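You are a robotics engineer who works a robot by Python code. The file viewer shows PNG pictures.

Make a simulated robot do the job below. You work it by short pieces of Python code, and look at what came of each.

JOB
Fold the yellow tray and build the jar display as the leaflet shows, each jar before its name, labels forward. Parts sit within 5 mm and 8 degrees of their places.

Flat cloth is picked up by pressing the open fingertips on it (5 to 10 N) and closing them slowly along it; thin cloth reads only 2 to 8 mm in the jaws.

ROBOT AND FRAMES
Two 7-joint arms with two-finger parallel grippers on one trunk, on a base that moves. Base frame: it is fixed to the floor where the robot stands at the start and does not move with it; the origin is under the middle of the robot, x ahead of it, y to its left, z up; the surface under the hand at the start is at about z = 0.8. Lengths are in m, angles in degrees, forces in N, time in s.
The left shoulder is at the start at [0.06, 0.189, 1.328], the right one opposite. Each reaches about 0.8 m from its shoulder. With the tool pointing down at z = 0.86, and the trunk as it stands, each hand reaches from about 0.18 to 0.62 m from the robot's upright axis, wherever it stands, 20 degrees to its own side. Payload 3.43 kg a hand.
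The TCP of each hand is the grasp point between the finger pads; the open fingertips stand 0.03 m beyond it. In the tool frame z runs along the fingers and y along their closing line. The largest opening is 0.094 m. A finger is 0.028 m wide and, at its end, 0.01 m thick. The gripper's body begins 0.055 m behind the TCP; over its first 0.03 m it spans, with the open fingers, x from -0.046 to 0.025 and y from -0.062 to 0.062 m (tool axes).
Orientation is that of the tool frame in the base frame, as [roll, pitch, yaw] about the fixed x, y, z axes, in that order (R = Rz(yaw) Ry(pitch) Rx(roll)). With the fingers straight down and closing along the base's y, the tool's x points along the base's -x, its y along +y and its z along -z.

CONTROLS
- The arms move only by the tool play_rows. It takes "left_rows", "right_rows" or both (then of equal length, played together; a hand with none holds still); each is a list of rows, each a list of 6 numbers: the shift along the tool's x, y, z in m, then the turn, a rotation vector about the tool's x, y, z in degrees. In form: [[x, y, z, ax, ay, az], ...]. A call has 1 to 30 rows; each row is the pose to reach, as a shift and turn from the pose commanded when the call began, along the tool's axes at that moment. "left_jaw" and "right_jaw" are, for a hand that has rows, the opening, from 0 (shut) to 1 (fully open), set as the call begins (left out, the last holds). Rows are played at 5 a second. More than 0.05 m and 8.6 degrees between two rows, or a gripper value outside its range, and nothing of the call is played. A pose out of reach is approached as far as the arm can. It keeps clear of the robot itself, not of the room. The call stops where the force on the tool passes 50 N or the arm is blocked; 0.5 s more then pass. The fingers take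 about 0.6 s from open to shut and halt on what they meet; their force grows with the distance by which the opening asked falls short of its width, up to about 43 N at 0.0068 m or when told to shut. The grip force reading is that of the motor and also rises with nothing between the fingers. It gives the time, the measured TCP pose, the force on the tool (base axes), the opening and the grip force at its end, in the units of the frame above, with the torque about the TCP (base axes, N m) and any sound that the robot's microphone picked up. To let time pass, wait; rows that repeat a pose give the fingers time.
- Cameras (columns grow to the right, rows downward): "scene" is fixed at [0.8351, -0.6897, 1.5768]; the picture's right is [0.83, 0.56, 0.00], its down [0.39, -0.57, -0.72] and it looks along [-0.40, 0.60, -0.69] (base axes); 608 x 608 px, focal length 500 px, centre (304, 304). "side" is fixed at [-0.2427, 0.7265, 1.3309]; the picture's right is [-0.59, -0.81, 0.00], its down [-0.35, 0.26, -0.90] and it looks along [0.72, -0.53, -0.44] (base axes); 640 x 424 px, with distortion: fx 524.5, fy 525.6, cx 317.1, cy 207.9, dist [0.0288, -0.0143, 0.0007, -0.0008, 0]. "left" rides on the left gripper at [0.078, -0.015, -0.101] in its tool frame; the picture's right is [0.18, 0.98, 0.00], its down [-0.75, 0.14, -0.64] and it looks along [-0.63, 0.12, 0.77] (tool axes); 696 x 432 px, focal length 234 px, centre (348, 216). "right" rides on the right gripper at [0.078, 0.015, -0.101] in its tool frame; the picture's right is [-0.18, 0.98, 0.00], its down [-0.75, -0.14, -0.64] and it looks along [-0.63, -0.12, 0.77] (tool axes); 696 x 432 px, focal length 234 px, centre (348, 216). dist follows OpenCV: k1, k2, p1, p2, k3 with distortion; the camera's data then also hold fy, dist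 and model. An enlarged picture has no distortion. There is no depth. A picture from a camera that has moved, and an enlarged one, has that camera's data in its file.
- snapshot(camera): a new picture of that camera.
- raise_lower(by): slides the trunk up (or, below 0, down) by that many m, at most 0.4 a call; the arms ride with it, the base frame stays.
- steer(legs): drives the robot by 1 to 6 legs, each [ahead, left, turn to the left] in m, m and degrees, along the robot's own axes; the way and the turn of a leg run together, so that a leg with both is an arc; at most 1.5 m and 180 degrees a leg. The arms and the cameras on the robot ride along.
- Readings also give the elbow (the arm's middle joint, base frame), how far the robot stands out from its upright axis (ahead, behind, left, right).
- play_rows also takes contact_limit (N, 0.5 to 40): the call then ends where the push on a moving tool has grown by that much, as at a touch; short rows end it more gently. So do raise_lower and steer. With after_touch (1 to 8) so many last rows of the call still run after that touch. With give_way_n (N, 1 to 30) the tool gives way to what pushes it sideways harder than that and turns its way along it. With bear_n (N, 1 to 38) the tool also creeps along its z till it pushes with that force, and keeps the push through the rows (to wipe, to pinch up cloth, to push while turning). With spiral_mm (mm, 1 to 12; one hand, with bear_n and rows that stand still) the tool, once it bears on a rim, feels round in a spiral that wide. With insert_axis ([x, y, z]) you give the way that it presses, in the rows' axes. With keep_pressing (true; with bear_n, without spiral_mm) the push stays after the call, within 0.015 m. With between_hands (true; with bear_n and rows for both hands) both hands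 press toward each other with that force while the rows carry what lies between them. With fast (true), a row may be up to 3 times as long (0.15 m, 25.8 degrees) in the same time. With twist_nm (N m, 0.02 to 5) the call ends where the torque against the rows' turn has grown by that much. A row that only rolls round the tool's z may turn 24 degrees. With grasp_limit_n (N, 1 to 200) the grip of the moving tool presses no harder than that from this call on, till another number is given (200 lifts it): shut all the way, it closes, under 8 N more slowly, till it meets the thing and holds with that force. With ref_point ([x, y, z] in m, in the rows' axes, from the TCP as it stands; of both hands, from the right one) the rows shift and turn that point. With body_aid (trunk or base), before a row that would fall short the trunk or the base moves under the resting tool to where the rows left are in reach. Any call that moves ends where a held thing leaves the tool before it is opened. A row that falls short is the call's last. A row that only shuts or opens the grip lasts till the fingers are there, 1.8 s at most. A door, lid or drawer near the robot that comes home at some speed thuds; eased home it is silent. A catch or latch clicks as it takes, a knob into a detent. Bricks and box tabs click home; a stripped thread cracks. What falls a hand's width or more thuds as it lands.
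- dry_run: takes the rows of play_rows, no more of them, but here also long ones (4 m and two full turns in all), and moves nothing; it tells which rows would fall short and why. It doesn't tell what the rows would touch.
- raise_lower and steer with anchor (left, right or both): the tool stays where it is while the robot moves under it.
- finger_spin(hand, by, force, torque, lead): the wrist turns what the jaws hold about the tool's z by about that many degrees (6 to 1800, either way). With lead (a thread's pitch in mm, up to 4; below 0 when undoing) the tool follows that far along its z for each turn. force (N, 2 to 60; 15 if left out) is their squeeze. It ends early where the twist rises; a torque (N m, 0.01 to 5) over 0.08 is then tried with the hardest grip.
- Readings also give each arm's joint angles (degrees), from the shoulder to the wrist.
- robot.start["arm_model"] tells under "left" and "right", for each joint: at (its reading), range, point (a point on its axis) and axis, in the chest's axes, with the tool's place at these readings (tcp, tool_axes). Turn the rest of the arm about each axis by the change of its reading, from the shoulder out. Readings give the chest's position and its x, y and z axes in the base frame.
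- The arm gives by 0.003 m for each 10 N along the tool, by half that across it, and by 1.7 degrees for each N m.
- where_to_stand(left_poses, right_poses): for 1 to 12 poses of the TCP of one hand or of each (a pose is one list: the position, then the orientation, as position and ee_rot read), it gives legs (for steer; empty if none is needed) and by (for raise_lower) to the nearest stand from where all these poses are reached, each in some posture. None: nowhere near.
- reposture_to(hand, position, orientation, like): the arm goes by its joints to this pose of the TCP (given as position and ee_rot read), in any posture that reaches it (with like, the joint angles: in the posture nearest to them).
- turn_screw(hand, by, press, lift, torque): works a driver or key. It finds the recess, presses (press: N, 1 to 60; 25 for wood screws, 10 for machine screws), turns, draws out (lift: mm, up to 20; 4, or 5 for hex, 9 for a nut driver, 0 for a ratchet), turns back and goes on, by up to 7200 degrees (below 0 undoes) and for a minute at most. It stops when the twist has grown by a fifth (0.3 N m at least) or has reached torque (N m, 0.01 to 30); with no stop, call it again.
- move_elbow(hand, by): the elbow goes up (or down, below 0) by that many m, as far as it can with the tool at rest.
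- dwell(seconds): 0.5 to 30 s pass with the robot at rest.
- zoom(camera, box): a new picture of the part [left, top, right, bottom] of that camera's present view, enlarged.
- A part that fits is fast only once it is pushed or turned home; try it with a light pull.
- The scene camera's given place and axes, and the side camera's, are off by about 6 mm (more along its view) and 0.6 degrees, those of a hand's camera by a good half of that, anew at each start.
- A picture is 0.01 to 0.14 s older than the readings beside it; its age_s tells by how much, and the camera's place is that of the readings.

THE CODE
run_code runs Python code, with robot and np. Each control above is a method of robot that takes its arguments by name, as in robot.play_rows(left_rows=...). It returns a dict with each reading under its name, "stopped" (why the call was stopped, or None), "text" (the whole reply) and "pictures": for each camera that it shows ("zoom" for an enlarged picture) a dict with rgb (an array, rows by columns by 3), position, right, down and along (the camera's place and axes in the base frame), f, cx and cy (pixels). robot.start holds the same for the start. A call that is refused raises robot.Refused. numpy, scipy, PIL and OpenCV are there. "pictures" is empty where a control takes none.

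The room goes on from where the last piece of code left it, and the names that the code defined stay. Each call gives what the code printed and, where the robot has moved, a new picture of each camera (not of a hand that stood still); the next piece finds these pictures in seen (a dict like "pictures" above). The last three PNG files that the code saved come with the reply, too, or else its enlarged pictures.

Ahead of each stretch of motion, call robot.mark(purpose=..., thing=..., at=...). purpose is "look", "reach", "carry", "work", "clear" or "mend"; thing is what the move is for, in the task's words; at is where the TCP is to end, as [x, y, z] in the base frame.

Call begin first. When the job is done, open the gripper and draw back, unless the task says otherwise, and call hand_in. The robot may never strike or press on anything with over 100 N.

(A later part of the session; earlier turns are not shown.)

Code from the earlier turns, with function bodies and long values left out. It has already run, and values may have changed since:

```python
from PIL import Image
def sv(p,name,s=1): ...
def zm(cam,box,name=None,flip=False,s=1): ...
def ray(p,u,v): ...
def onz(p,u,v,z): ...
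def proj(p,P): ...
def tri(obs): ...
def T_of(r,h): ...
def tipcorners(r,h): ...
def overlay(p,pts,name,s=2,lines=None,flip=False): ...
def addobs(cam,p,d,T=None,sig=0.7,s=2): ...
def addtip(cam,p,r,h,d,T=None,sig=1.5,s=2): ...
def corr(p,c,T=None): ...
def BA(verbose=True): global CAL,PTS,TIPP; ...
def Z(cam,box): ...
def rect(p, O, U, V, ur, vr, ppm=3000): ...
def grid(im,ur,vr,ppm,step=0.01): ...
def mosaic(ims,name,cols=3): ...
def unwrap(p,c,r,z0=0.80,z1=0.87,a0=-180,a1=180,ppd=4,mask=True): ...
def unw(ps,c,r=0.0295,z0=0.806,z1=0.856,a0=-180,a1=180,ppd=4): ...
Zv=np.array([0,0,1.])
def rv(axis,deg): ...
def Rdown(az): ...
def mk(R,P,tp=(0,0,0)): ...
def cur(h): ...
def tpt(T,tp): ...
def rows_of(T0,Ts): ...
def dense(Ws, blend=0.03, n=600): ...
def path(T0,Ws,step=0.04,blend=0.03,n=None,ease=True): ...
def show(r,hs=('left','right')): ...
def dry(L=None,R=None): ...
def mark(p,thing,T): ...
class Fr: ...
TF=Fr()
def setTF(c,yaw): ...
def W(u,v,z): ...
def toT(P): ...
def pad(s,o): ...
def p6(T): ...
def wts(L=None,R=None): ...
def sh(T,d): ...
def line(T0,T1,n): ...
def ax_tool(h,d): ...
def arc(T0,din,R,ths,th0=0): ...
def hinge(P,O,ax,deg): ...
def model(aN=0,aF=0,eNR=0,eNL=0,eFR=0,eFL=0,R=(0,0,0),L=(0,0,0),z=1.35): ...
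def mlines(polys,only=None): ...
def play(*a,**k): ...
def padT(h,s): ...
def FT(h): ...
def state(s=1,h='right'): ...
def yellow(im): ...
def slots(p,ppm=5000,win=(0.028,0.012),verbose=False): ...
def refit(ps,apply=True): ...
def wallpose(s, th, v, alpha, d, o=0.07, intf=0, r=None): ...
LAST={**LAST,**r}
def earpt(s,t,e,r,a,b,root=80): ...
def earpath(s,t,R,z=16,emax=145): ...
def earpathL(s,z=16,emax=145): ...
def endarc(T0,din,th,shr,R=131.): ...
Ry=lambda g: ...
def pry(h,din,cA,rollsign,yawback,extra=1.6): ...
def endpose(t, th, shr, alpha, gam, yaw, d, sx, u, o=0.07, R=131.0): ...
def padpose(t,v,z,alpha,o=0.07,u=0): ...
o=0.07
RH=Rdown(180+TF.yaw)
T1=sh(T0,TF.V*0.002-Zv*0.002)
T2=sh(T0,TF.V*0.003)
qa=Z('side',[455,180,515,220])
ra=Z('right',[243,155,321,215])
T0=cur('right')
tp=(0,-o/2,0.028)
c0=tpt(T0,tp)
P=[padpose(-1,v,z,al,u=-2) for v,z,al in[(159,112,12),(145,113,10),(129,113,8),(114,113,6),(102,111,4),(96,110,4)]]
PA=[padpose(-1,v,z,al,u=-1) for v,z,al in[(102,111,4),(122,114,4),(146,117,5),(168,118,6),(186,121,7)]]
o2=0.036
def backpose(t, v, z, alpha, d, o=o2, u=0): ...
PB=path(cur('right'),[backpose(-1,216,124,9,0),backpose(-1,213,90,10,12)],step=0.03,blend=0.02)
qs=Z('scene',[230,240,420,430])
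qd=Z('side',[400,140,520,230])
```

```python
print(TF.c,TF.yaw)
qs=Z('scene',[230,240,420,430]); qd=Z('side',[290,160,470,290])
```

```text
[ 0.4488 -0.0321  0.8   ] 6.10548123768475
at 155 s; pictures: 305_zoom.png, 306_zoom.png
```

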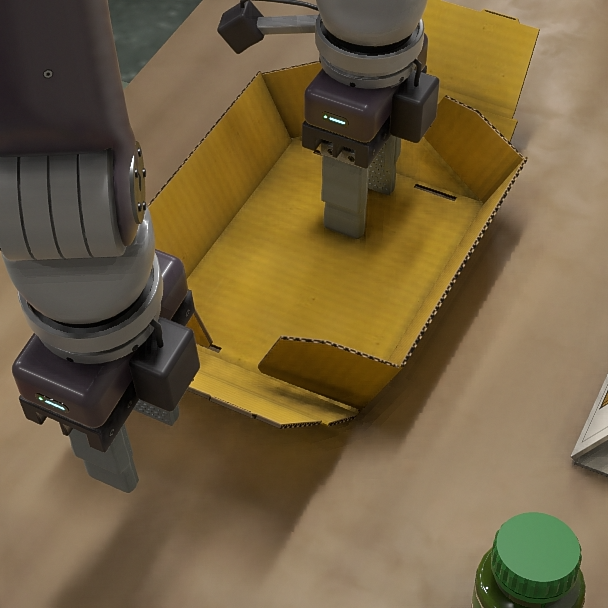

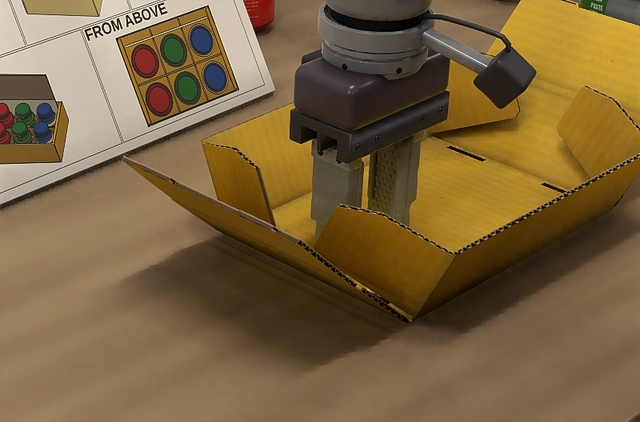

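```python
for c in ['scene','side','right']:
    p=robot.snapshot(camera=c)['pictures'][c]
    Image.fromarray(p['rgb']).save('n_'+c+'.png')
print(LAST.keys())
print({k:v for k,v in LAST.items() if k not in('pictures','text')})
```

```text
dict_keys(['stopped', 'text', 't', 'left_position', 'left_ee_rot', 'left_wrist_force', 'left_ft_torque', 'left_opening', 'left_finger_force', 'left_joint angles', 'left_elbow', 'right_position', 'right_ee_rot', 'right_wrist_force', 'right_ft_torque', 'right_opening', 'right_finger_force', 'right_joint angles', 'right_elbow', 'trunk travel left (down, up)', 'robot x, y, heading', 'stands out', 'chest position', 'chest axes', 'pictures', 'arm_model', "left joints allow a turn about the tool's z of", "right joints allow a turn about the tool's z of", 'left_mean force', 'left_still pressing with', 'right_mean force', 'stopped in row 10 (right hand)', 'stopped in row 12 (right hand)', 'stopped in row 7 (right hand)', 'stopped in row 3 (right hand)', 'stopped in row 8 (right hand)', 'right_still pressing with', 'stopped in row 4 (left hand)', 'stopped in row 7 (left hand)', 'stopped in row 5 (right hand)', 'stopped in row 6 (right hand)'])
{'stopped': None, 't': 155.1, 'left_position': [0.4422, 0.0298, 0.8322], 'left_ee_rot': [179.9, -0.1, -174.2], 'left_wrist_force': [-4.1, 4.7, 29.2], 'left_ft_torque': [-0.04, 0.04, 0.03], 'left_opening': 0.0401, 'left_finger_force': 0.1, 'left_joint angles': [-27.7, 76.0, 21.4, 82.8, -46.7, 0.1, 80.2], 'left_elbow': [0.4103, 0.047, 1.3086], 'right_position': [0.4729, -0.2749, 0.9017], 'right_ee_rot': [170.4, -0.1, -174.1], 'right_wrist_force': [0.1, -0.4, -0.3], 'right_ft_torque': [0.01, -0.02, 0.0], 'right_opening': 0.0362, 'right_finger_force': 0.1, 'right_joint angles': [19.4, 58.0, 33.7, 81.6, 38.1,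 13.9, -63.0], 'right_elbow': [0.4133, -0.2862, 1.3679], 'trunk travel left (down, up)': [-0.894, 0.096], 'robot x, y, heading': [0.0814, -0.0024, -0.1], 'stands out': [0.448, 0.235, 0.277, 0.363], 'chest position': [0.0802, -0.0016, 1.3249], 'chest axes': [[1.0, -0.0011, 0.0003], [0.0011, 1.0, 0.0006], [-0.0003, -0.0006, 1.0]], 'arm_model': {'left': {'at': [61.09, 22.49, 19.01, 108.46, -0.01, 30.03, -61.08], 'range': [[-129.0, 129.0], [-18.0, 155.0], [-26.0, 95.0], [2.0, 147.0], [-164.0, 164.0], [-115.0, 55.0], [-172.0, 172.0]], 'point': [[0.059, 0.1886, -0.0995], [0.0589, 0.1886, 0.0005], [0.0881, 0.2417, 0.1472], [0.1514, 0.3565, 0.2432], [0.187, 0.4207, 0.1857], [0.2316, 0.5013, 0.0265], [0.2317, 0.5013, -0.0435]], 'axis': [[-0.0009, -0.0002, 1.0], [-0.8753, 0.4835, -0.0006], [-0.8753, 0.4835, -0.0006], [-0.8753, 0.4835, -0.0006], [-0.2427, -0.4383, 0.8654], [-0.8753, 0.4836, -0.0006], [-0.0008, -0.0003, 1.0]], 'slides': [False, False, False, False, False, False, False], 'tcp': [0.2318, 0.5014, -0.1785], 'tool_axes': [[-1.0, 0.0, -0.0008], [0.0, 1.0, 0.0003], [0.0008, 0.0003, -1.0]]}, 'right': {'at': [42.05, 23.68, 27.61, 103.18, -0.02, 25.49, -42.04], 'range': [[-129.0, 129.0], [-18.0, 155.0], [-26.0, 95.0], [2.0, 147.0], [-164.0, 164.0], [-115.0, 55.0], [-172.0, 172.0]], 'point': [[0.059, -0.1891, -0.0996], [0.0589, -0.1891, 0.0004], [0.1061, -0.2318, 0.1458], [0.2141, -0.3293, 0.2181], [0.2651, -0.3753, 0.155], [0.3241, -0.4283, -0.0109], [0.3242, -0.4284, -0.0809]], 'axis': [[0.0009, 0.0002, -1.0], [0.6698, 0.7426, 0.0007], [0.6698, 0.7426, 0.0007], [0.6698, 0.7426, 0.0007], [0.3208, -0.2885, -0.9021], [0.6695, 0.7428, 0.0005], [0.0012, -0.0004, -1.0]], 'slides': [False, False, False, False, False, False, False], 'tcp': [0.3244, -0.4284, -0.2159], 'tool_axes': [[-1.0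, -0.0002, -0.0012], [-0.0002, 1.0, -0.0004], [0.0012, -0.0004, -1.0]]}}, "left joints allow a turn about the tool's z of": [360.0, -300.0], "right joints allow a turn about the tool's z of": [250.0, -130.0], 'left_mean force': [-4.12, 5.66, 28.4], 'left_still pressing with': 30, 'right_mean force': [-0.64, -4.18, 0.22], 'stopped in row 10 (right hand)': "the force on the tool changed by as much as was asked; the commanded pose now lies on the row's line, as far along as the tool got", 'stopped in row 12 (right hand)': "the force on the tool changed by as much as was asked; the commanded pose now lies on the row's line, as far along as the tool got", 'stopped in row 7 (right hand)': "the force on the tool changed by as much as was asked; the commanded pose now lies on the row's line, as far along as the tool got", 'stopped in row 3 (right hand)': "the force on the tool changed by as much as was asked; the commanded pose now lies on the row's line, as far along as the tool got", 'stopped in row 8 (right hand)': "the force on the tool changed by as much as was asked; the commanded pose now lies on the row's line, as far along as the tool got", 'right_still pressing with': 32, 'stopped in row 4 (left hand)': "the force on the tool changed by as much as was asked; the commanded pose now lies on the row's line, as far along as the tool got", 'stopped in row 7 (left hand)': "the force on the tool changed by as much as was asked; the commanded pose now lies on the row's line, as far along as the tool got", 'stopped in row 5 (right hand)': "the force on the tool changed by as much as was asked; the commanded pose now lies on the row's line, as far along as the tool got", 'stopped in row 6 (right hand)': "the force on the tool changed by as much as was asked; the commanded pose now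 lies on the row's line, as far along as the tool got"}
at 155 s; pictures: n_scene.png, n_side.png, n_right.png
```

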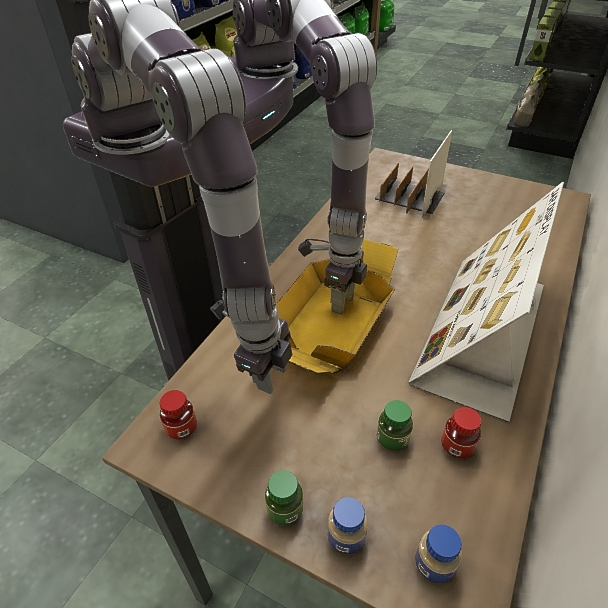

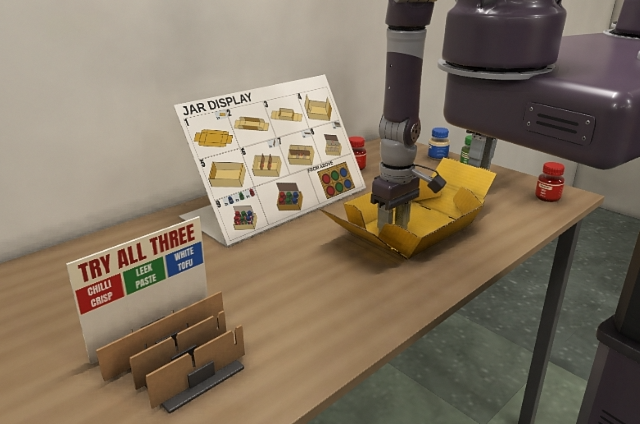

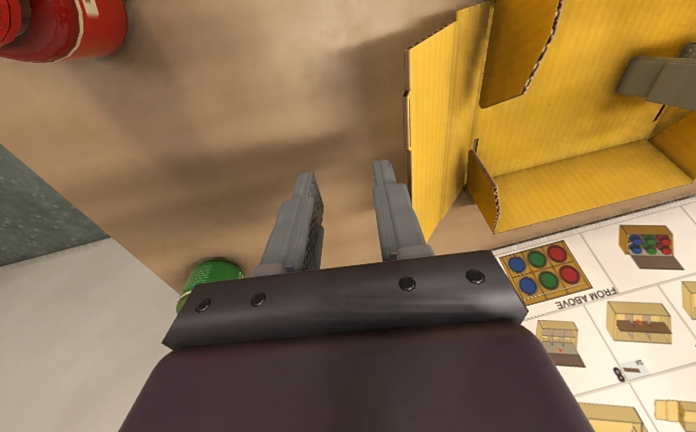

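```python
def rollpose(t,xp,z,o=o2,u=0,alpha=0):
    # inner pad's tip at xp inward from |v|=108
    return mk(rv(TF.U,-t*alpha)@RH,W(u,t*(108-xp),z),(0,-t*o/2,0.03))
def sweep_rows(t):
    Ts=[]
    ths=[43.5,47,52,58,64,71,78,85]
    for th in ths:
        f=(th-43)/(85-43)
        Ts.append(backpose(t,108+131*np.cos(np.radians(th))-1.0,1.35+131*np.sin(np.radians(th)),10*(1-f),12+4*f))
    for xp,z in[(-8,113.5),(3.2,110),(13.5,106),(19,100.5),(20.8,98)]:
        Ts.append(rollpose(t,xp,z))
    return Ts
Ts=sweep_rows(-1)
for T in Ts: print(toT(tpt(T,(0,o2/2,0.03))),toT(tpt(T,(0,-o2/2,0.03))))
print(toT(tpt(cur('right'),(0,o2/2,0.03))))
dry(R=Ts)
```

```text
[  -0.  -209.8   77.9] [   0.  -245.3   71.8]
[   0.  -204.3   83.4] [   0.  -239.8   77.7]
[  -0.  -195.8   90.5] [  -0.  -231.5   85.6]
[  -0.  -184.9   98. ] [  -0.  -220.6   93.9]
[   0.  -173.2  104.3] [   0.  -209.   101.1]
[   0.  -158.8  110. ] [   0.  -194.7  107.9]
[  -0.  -143.8  113.9] [  -0.  -179.8  112.8]
[  -0.  -128.4  115.9] [   0.  -164.4  115.9]
[   0.  -116.   113.5] [   0.  -152.   113.5]
[  -0.  -104.8  110. ] [   0.  -140.8  110. ]
[  0.  -94.5 106. ] [   0.  -130.5  106. ]
[  0.  -89.  100.5] [   0.  -125.   100.5]
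[  0.  -87.2  98. ] [   0.  -123.2   98. ]
[  -1.8 -221.2   75.1]
every row is in reach
at 155 s; pictures: scene, side
```

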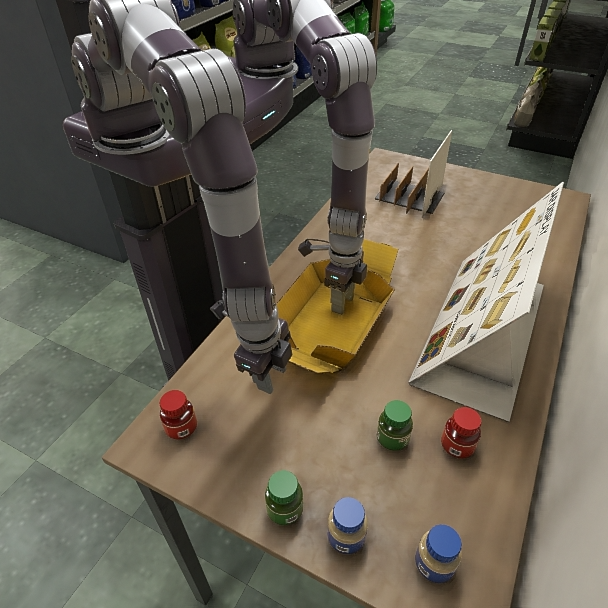

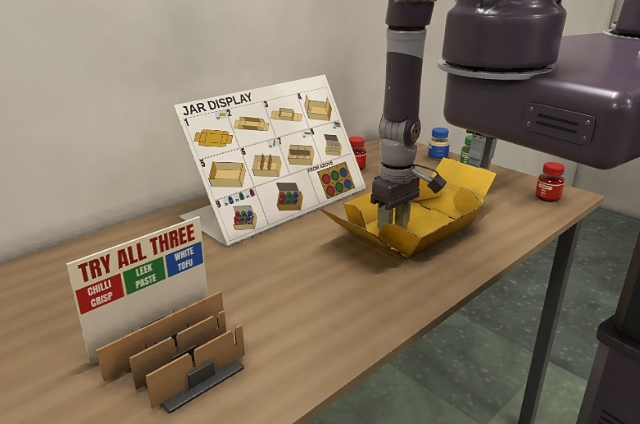

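```python
mark('work','right end wall and inner flap of the yellow tray',Ts[-1])
r=play(R=Ts)
print(FT('right'),FT('left'),toT(tpt(cur('right'),(0,-(-1)*o2/2,0.03))))
qs=Z('scene',[230,240,420,430]); qd=Z('side',[340,130,500,250])
p=robot.snapshot(camera='left')['pictures']['left']
```

```text
t 157.9 stopped: None
 right pos [0.4596, -0.1358, 0.9311] rot [179.9, 0.0, -174.2] F [-0.1, 0.1, 3.6] M [0.07, -0.02, 0.01] open 0.0363 grip 0.1 
  right joints allow a turn about the tool's z of: [330.0, -340.0]
[-0.1  0.1  3.6] [-3.2  3.5 28.4] [ -0.2 -86.2 101.1]
at 158 s; pictures: scene, right, side, 313_zoom.png, 314_zoom.png
```

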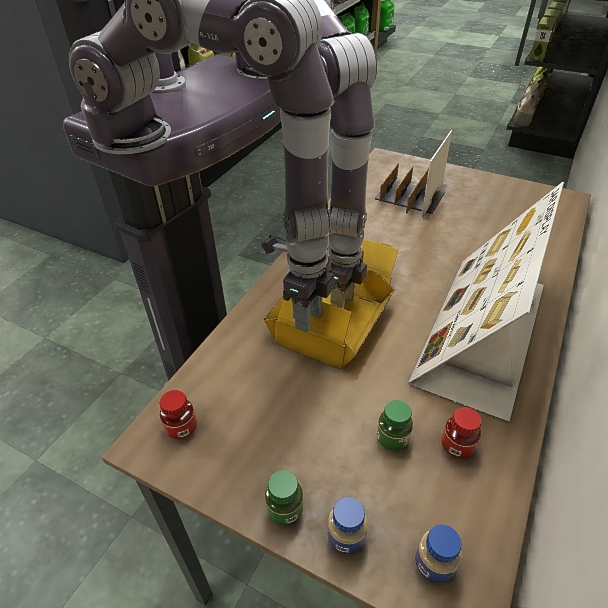

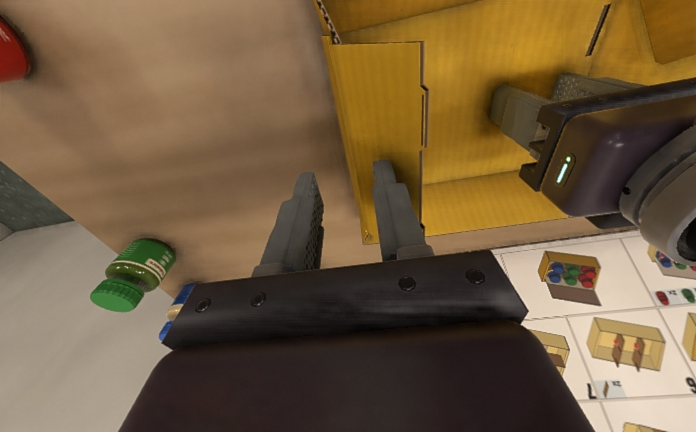

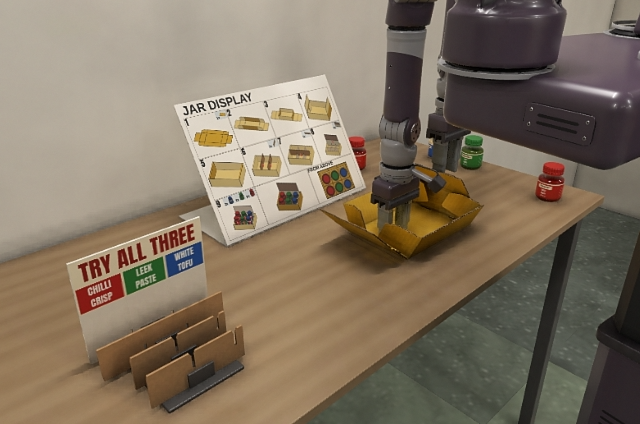

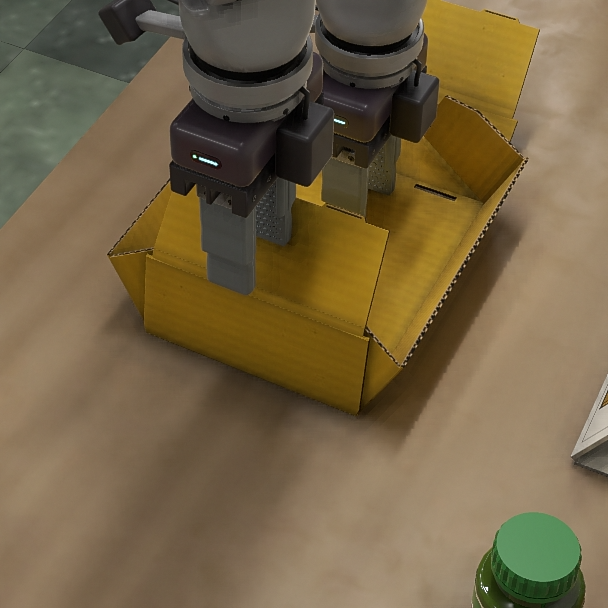

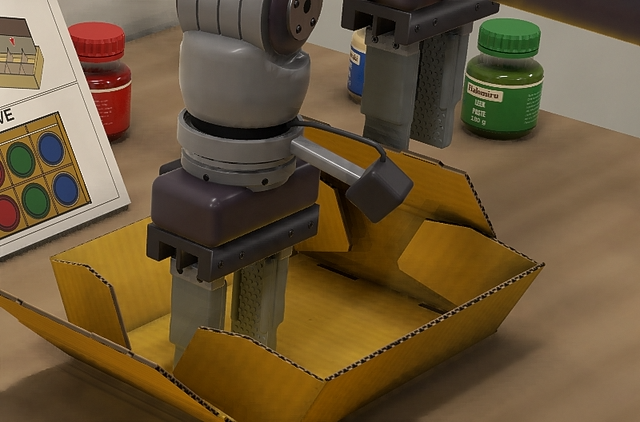

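```python
qs=Z('scene',[255,290,365,380]); qd=Z('side',[400,150,490,230])
M=model(66,66,92,75,92,75,R=(92,25,25),L=(43,0,0))
overlay(qs,None,'a.png',s=1.6,lines=mlines(M,['wR','mR','fR','eNR','eFR','N','F']))
overlay(qd,None,'b.png',s=1.6,lines=mlines(M,['wR','mR','fR','eNR','eFR','N','F']))
pr=Z('right',[280,0,480,130]); Image.fromarray(pr['rgb']).save('c.png')
```

```text
at 158 s; pictures: a.png, b.png, c.png
```

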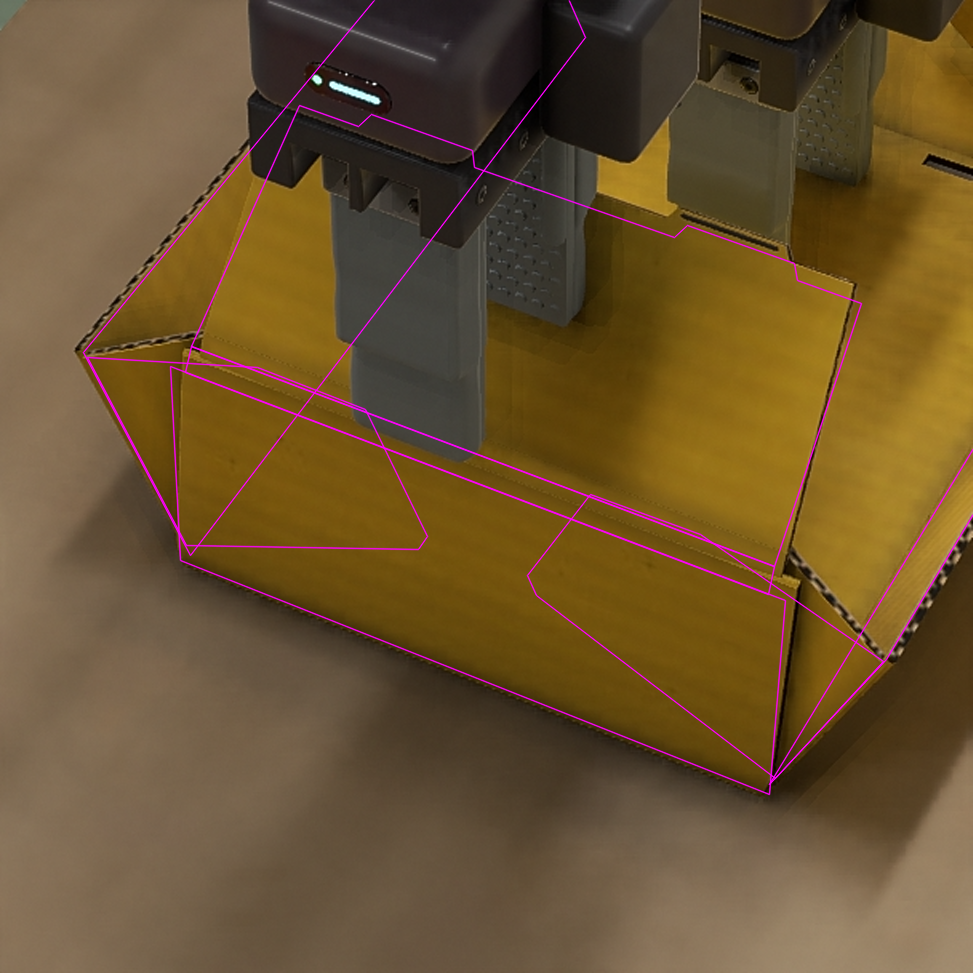

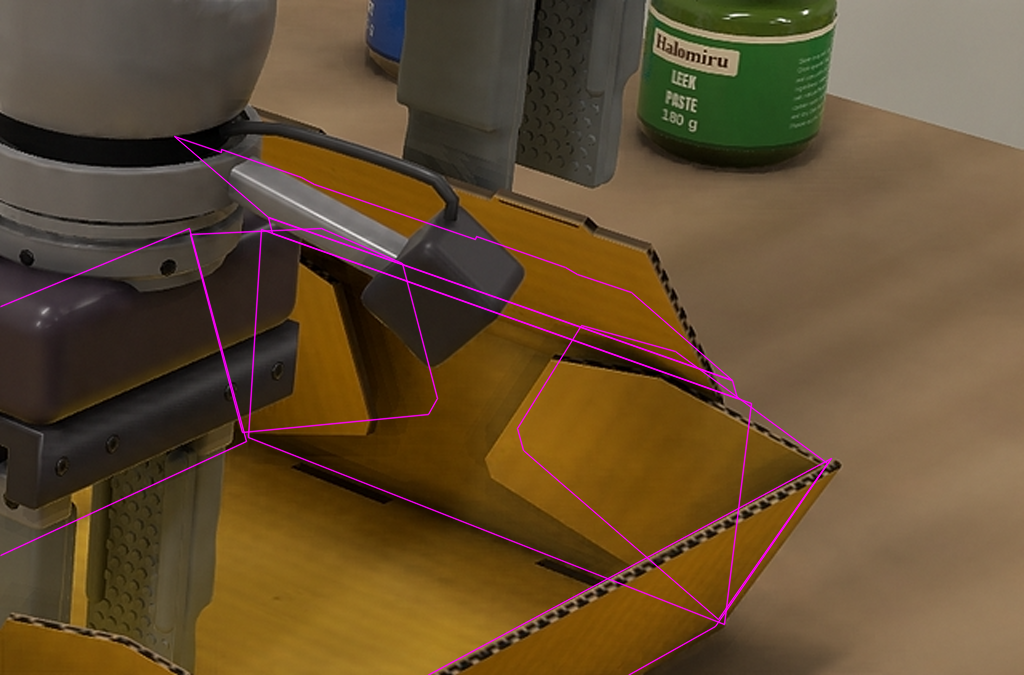

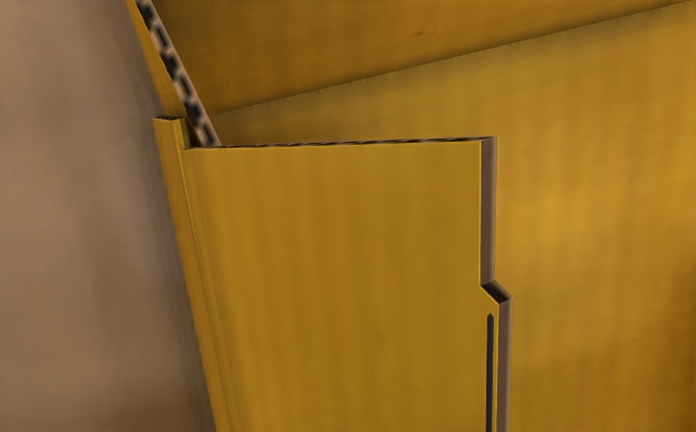

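```python
from scipy.optimize import least_squares
def fitM(obs,x0,build):
    def res(x):
        M=build(x); r=[]
        for p,k,i,uv in obs: r+=list(proj(p,np.array([W(*M[k][i])]))[0]-np.array(uv))
        return np.array(r)
    s=least_squares(res,x0); print(s.x.round(1),res(s.x).round(0)); return build(s.x)
s=1.6
obs=[(qs,'wR',3,(184/s,352/s)),(qs,'wR',2,(797/s,583/s)),(qs,'fR',2,(856/s,287/s)),(qd,'fR',11,(652/s,245/s)),
     (qd,'eNR',3,(555/s,357/s)),(qd,'eNR',4,(661/s,377/s)),(qd,'eNR',2,(487/s,460/s)),(qd,'eFR',2,(372/s,425/s)),(qd,'eFR',3,(335/s,285/s)),(qs,'N',1,(79/s,351/s)),(qs,'F',1,(891/s,660/s)),(qd,'N',1,(838/s,464/s))]
M=fitM(obs,[66,66,100,100,98,20],lambda x:model(x[0],x[1],x[2],75,x[3],75,R=(x[4],x[5],x[5]),L=(43,0,0)))
for k in['eNR','eFR','mR']: print(k,M[k].round(1))
print(M['fR'][[2,3,4]].round(1))
overlay(qs,None,'a.png',s=1.6,lines=mlines(M,['wR','mR','fR','eNR','eFR','N','F']))
overlay(qd,None,'b.png',s=1.6,lines=mlines(M,['wR','mR','fR','eNR','eFR','N','F']))
```

```text
[ 63.9  65.5 109.6 110.5  97.3  14.8] [-0.  0. -0.  1. -2. -1. -1.  0. -1.  0. -1. -1. -1. -2. -0. -1. -0.  1. -2.  1. -2.  1.  0.  1.]
eNR [[ -77.5 -105.     3.8]
 [ -20.   -82.2   32. ]
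 [ -17.9  -80.7   37.4]
 [ -34.7  -80.7   71.6]
 [ -60.9  -88.9   72.6]
 [-103.  -105.    55.9]]
eFR [[  77.4 -105.     3.8]
 [  19.5  -81.2   30.2]
 [  17.3  -79.6   35.6]
 [  33.   -79.6   70.2]
 [  59.1  -88.2   72.1]
 [ 101.5 -105.    56.6]]
mR [[-73.5 -99.9  64.8]
 [ 73.5 -99.9  64.8]
 [ 73.3 -97.4  70.9]
 [-73.3 -97.4  70.9]]
[[ 70.5 -61.1 119.2]
 [ 55.  -61.1 119.2]
 [ 53.  -59.  122. ]]
at 158 s; pictures: a.png, b.png
```

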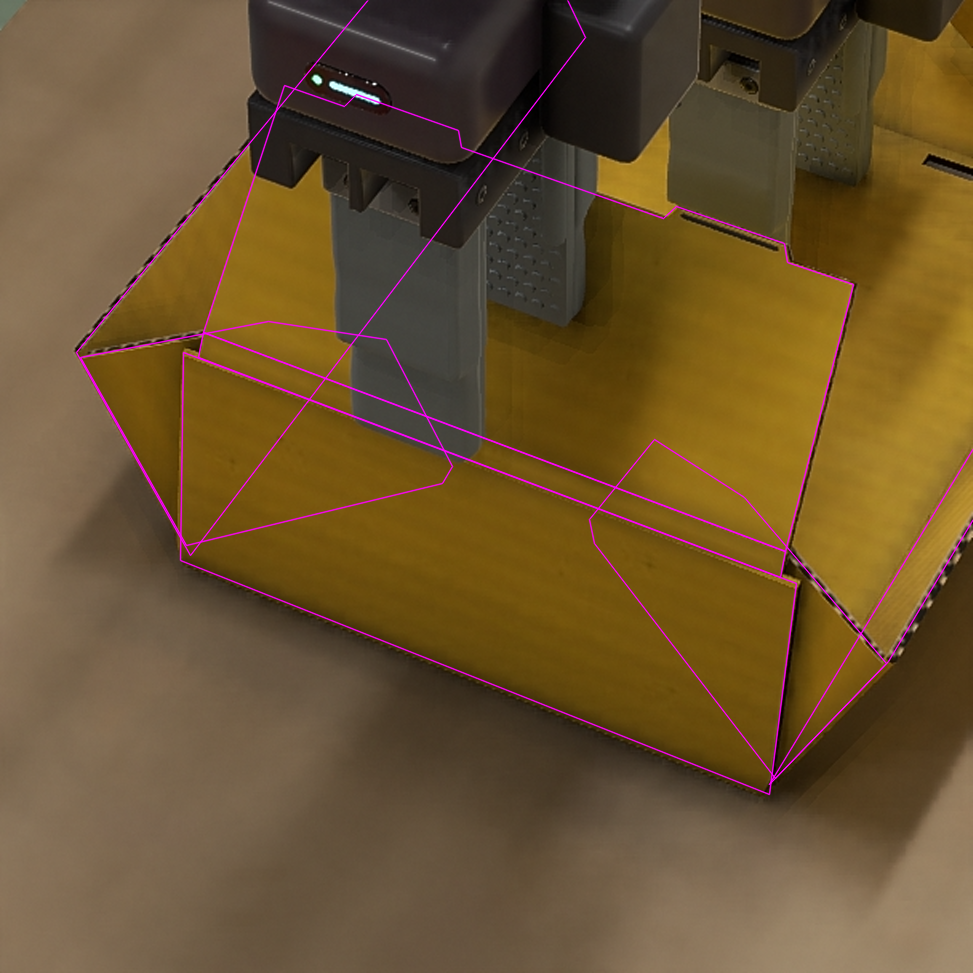

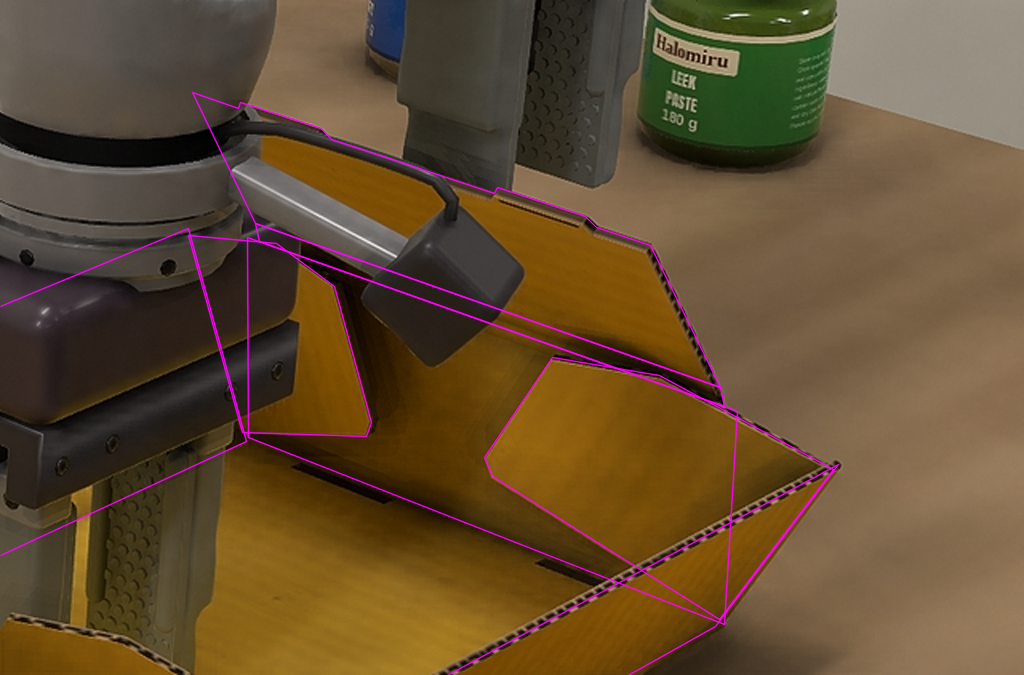

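```python
Ts=[rollpose(-1,xp,z) for xp,z in[(24,96),(26,90),(28,83),(29.5,76),(30,71)]]
mark('work','right inner flap of the yellow tray',Ts[-1])
r=play(R=Ts,contact_limit=16)
print(FT('right'),FT('left'),toT(tpt(cur('right'),(0,o2/2,0.03))))
qs=Z('scene',[255,290,365,380]); qd=Z('side',[400,150,490,230])
```

```text
t 159.7 stopped: None
 right pos [0.4597, -0.1235, 0.9048] rot [179.2, 0.2, -173.9] F [-1.8, 4.6, 13.2] M [0.5, 0.11, -0.03] open 0.0367 grip 2.3 
  right joints allow a turn about the tool's z of: [330.0, -340.0]
[-1.3  4.8 13.2] [-2.4  2.8 29.5] [  1.2 -73.6  75.1]
at 160 s; pictures: scene, right, side, 321_zoom.png, 322_zoom.png
```

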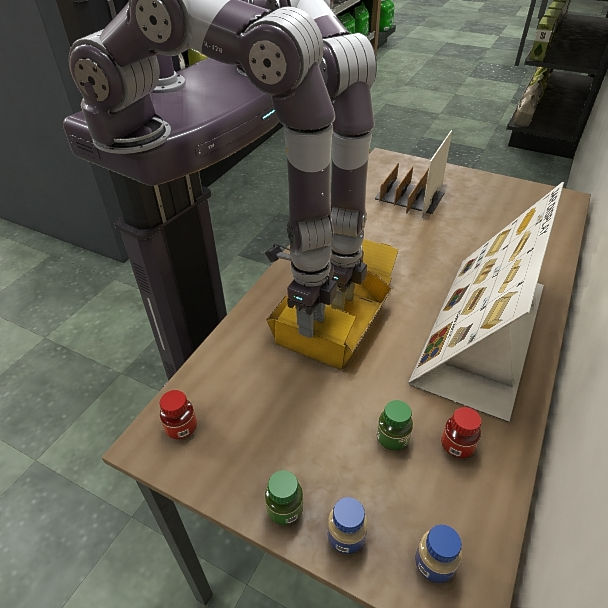

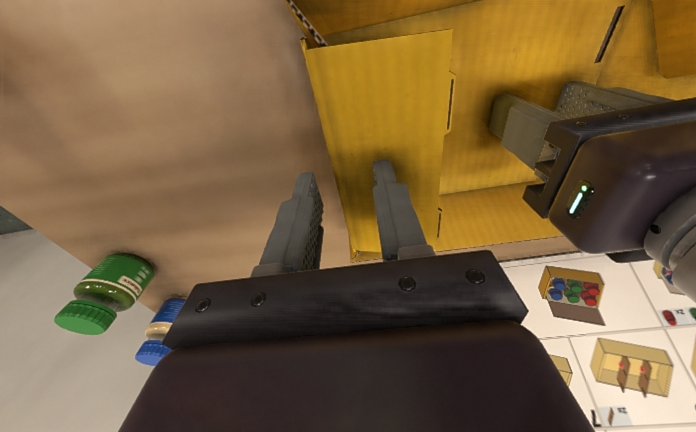

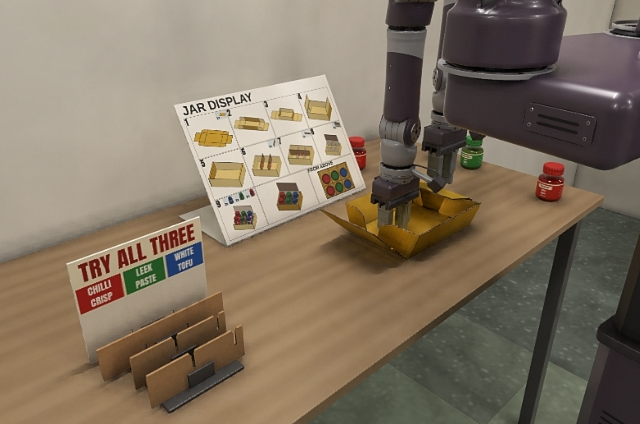

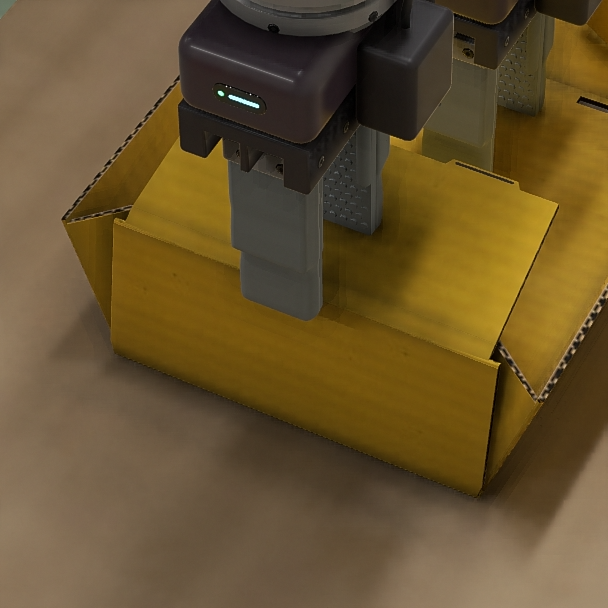

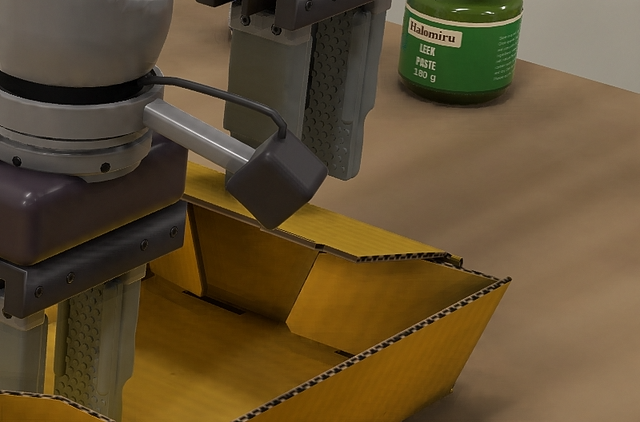

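```python
obs=[(qs,'wR',3,(114,219)),(qs,'wR',2,(499,365)),(qs,'fR',2,(558,205)),(qd,'fR',11,(357,258)),
     (qd,'eNR',2,(288,323)),(qd,'eFR',2,(202,290)),(qs,'N',1,(63,220)),(qs,'F',1,(541,402)),(qd,'N',1,(511,280)),(qd,'wR',3,(461,262))]
M=fitM(obs,[66,66,100,100,98,30,30],lambda x:model(x[0],x[1],x[2],75,x[3],75,R=(x[4],x[5],x[6]),L=(43,0,0)))
for k in['eNR','eFR','mR']: print(k,M[k].round(1))
print(M['fR'][[2,3,4]].round(1))
overlay(qs,None,'a.png',s=1.6,lines=mlines(M,['wR','mR','fR','eNR','eFR','N','F']))
overlay(qd,None,'b.png',s=1.6,lines=mlines(M,['wR','mR','fR','eNR','eFR','N','F']))
```

```text
[ 70.1  71.3 125.1 123.5  97.8  66.6   0. ] [ 2.  0. -0. -1. -0. -0.  0.  0. -3. -0. -0. -0. -2.  1. -1.  1. -0. -0. -1. -4.]
eNR [[ -77.2 -105.     3.9]
 [ -24.9  -65.9   22.8]
 [ -22.8  -63.3   27.8]
 [ -35.7  -63.3   63.6]
 [ -58.8  -77.4   68.5]
 [ -96.9 -105.    58.4]]
eFR [[  77.2 -105.     3.9]
 [  23.5  -67.4   22.1]
 [  21.2  -64.9   27. ]
 [  33.4  -64.9   63. ]
 [  56.7  -78.5   68.4]
 [  95.7 -105.    58.9]]
mR [[-73.5 -99.3  64.8]
 [ 73.5 -99.3  64.8]
 [ 73.3 -93.1  66.5]
 [-73.3 -93.1  66.5]]
[[ 70.5 -34.8  82.7]
 [ 55.  -34.8  82.7]
 [ 53.  -31.4  83.7]]
at 160 s; pictures: a.png, b.png
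```

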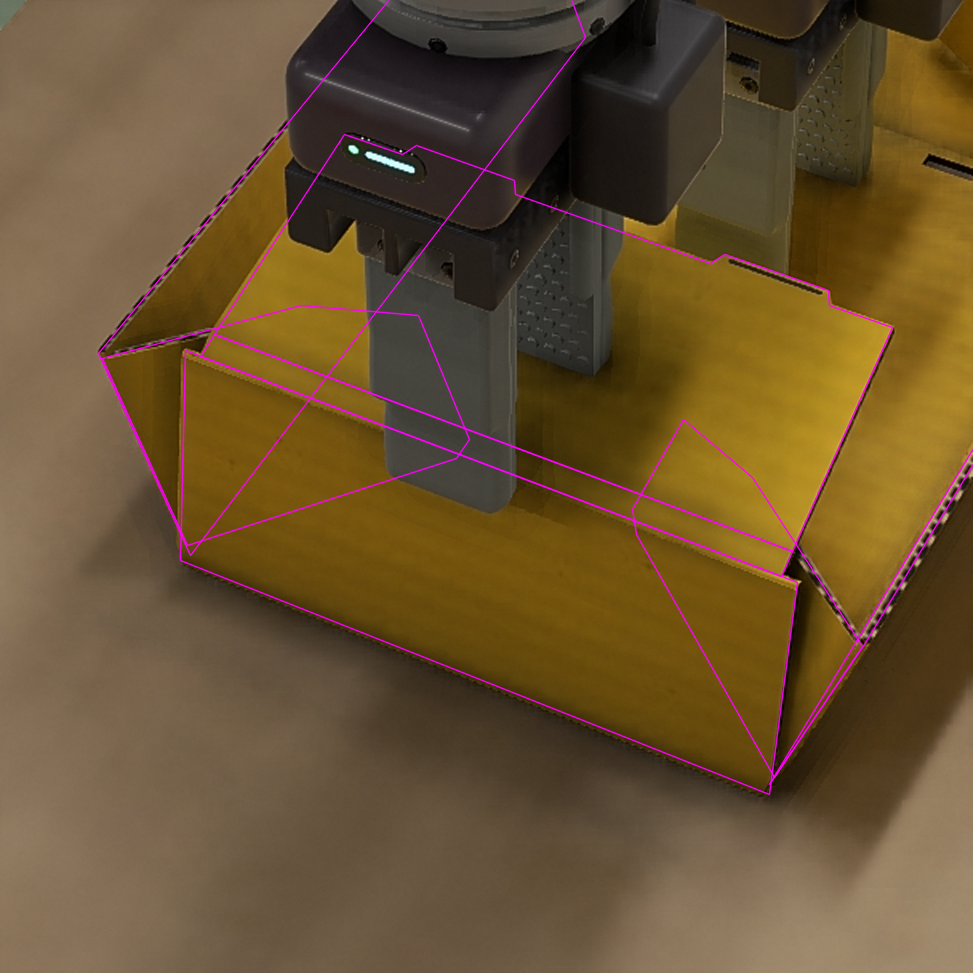

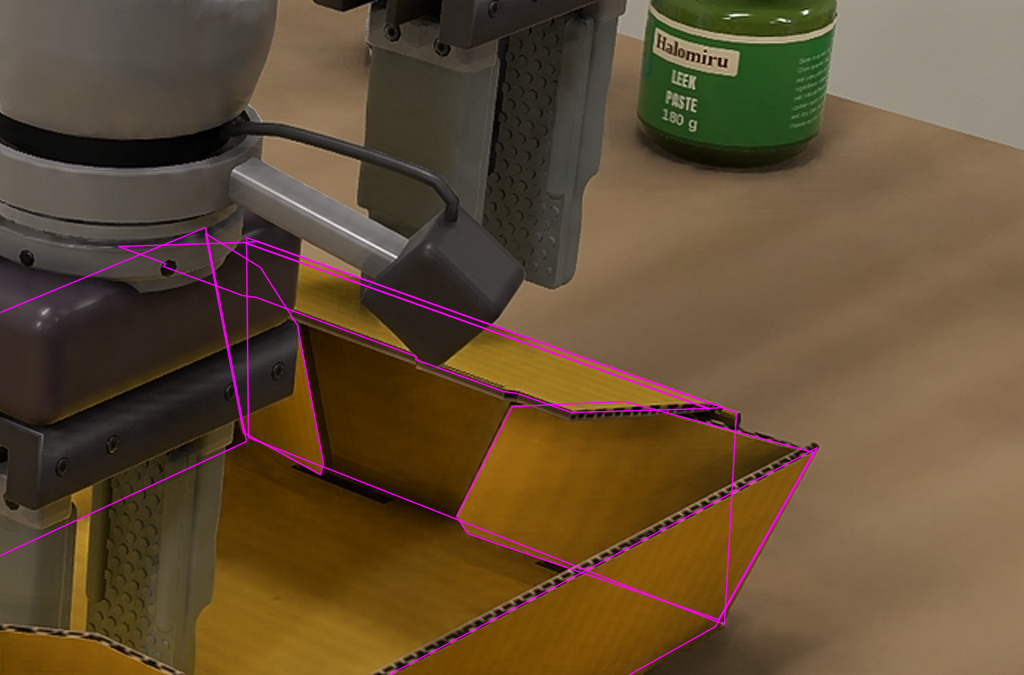

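```python
T0=cur('right')
Ts=[sh(T0,-TF.V*d/1000+Zv*dz/1000) for d,dz in[(2,0),(6,-0.3),(10,-0.6),(14,-0.9),(16,-1)]]
mark('work','right end wall of the yellow tray',Ts[-1])
r=play(R=Ts)
print(FT('right'),FT('left'),toT(tpt(cur('right'),(0,o2/2,0.03))))
qs=Z('scene',[255,290,365,380]); qd=Z('side',[400,150,490,230])
```

```text
t 161.1 stopped: None
 right pos [0.4619, -0.1413, 0.905] rot [178.9, 0.2, -173.6] F [-2.0, 4.5, 20.0] M [0.69, 0.13, 0.05] open 0.0368 grip 2.5 
  right joints allow a turn about the tool's z of: [330.0, -330.0]
[-1.5  4.7 20. ] [-2.6  1.9 29.3] [  1.4 -91.4  75.4]
at 161 s; pictures: scene, right, side, 325_zoom.png, 326_zoom.png
```

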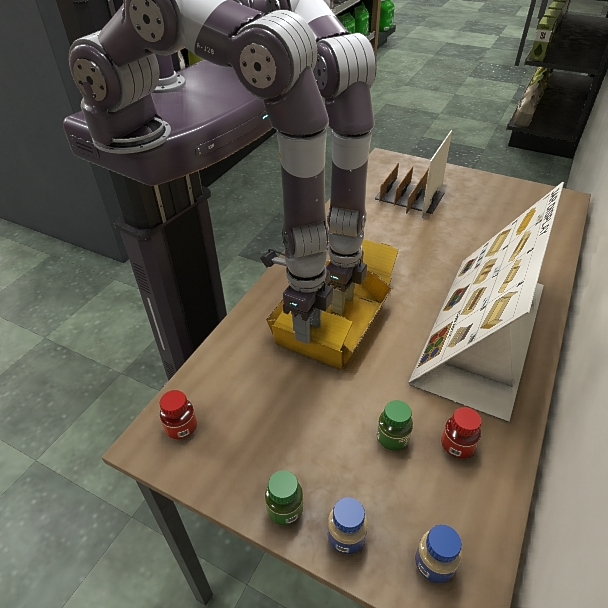

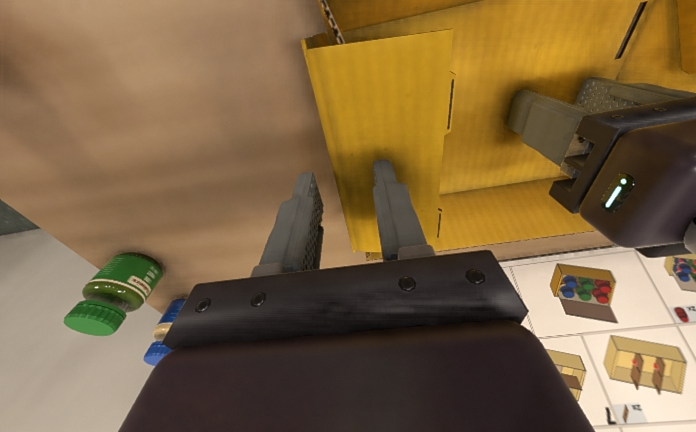

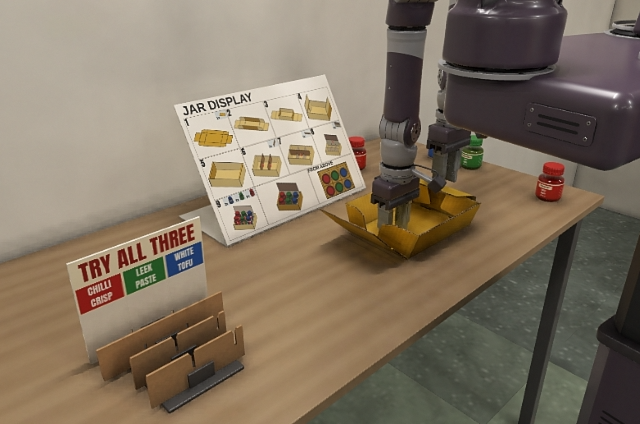

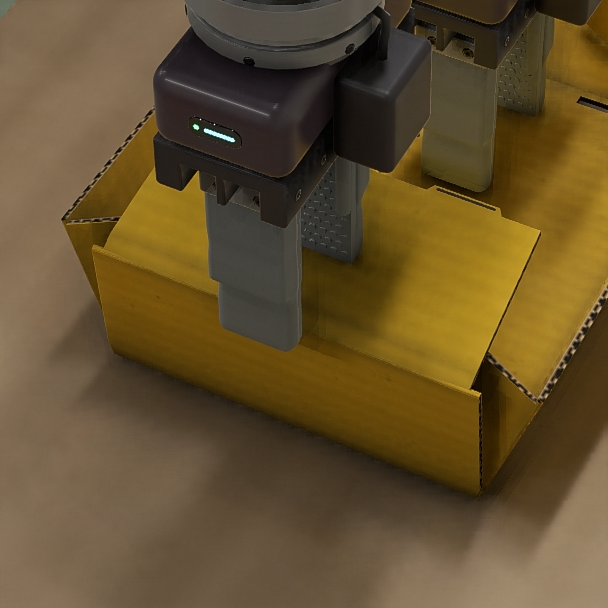

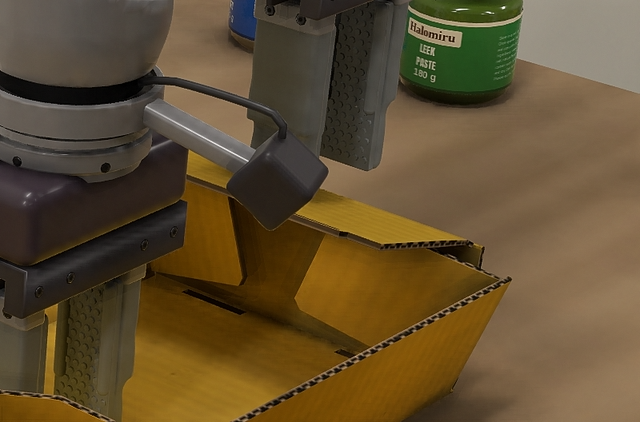

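```python
obs=[(qs,'wR',3,(93,245)),(qs,'wR',2,(481,393)),(qs,'fR',2,(541,232)),(qd,'fR',11,(383,246)),
     (qd,'eNR',2,(295,298)),(qd,'eFR',2,(245,280)),(qs,'N',1,(63,220)),(qs,'F',1,(541,402)),(qd,'N',1,(511,280)),(qd,'wR',3,(483,247))]
M=fitM(obs,[66,66,100,100,85,40,30],lambda x:model(x[0],x[1],x[2],75,x[3],75,R=(x[4],x[5],x[6]),L=(43,0,0)))
for k in['eNR','eFR','mR']: print(k,M[k].round(1))
print(M['fR'][[2,3,4]].round(1))
overlay(qs,None,'a.png',s=1.6,lines=mlines(M,['wR','mR','fR','eNR','eFR','N','F']))
overlay(qd,None,'b.png',s=1.6,lines=mlines(M,['wR','mR','fR','eNR','eFR','N','F']))
```

```text
[ 70.3  71.7 109.5 107.6  83.9  58.3  24.3] [ 1.  1. -1.  0. -1.  0. -2. -1. -1. -1. -1. -2. -1.  1. -2.  0. -0. -1. -1. -1.]
eNR [[ -77.2 -105.     3.9]
 [ -16.8  -82.3   25.5]
 [ -14.2  -80.8   30.7]
 [ -27.   -80.8   66.4]
 [ -52.9  -89.    70.4]
 [ -96.7 -105.    58.5]]
eFR [[  77.1 -105.     3.9]
 [  15.6  -84.4   24.3]
 [  12.8  -83.1   29.4]
 [  24.7  -83.1   65.5]
 [  50.8  -90.5   70. ]
 [  95.4 -105.    59. ]]
mR [[ -73.5 -114.8   65. ]
 [  73.5 -114.8   65. ]
 [  73.3 -109.7   69. ]
 [ -73.3 -109.7   69. ]]
[[ 70.5 -50.9  83.1]
 [ 55.  -50.9  83.1]
 [ 53.  -47.5  84. ]]
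at 161 s; pictures: a.png, b.png
```

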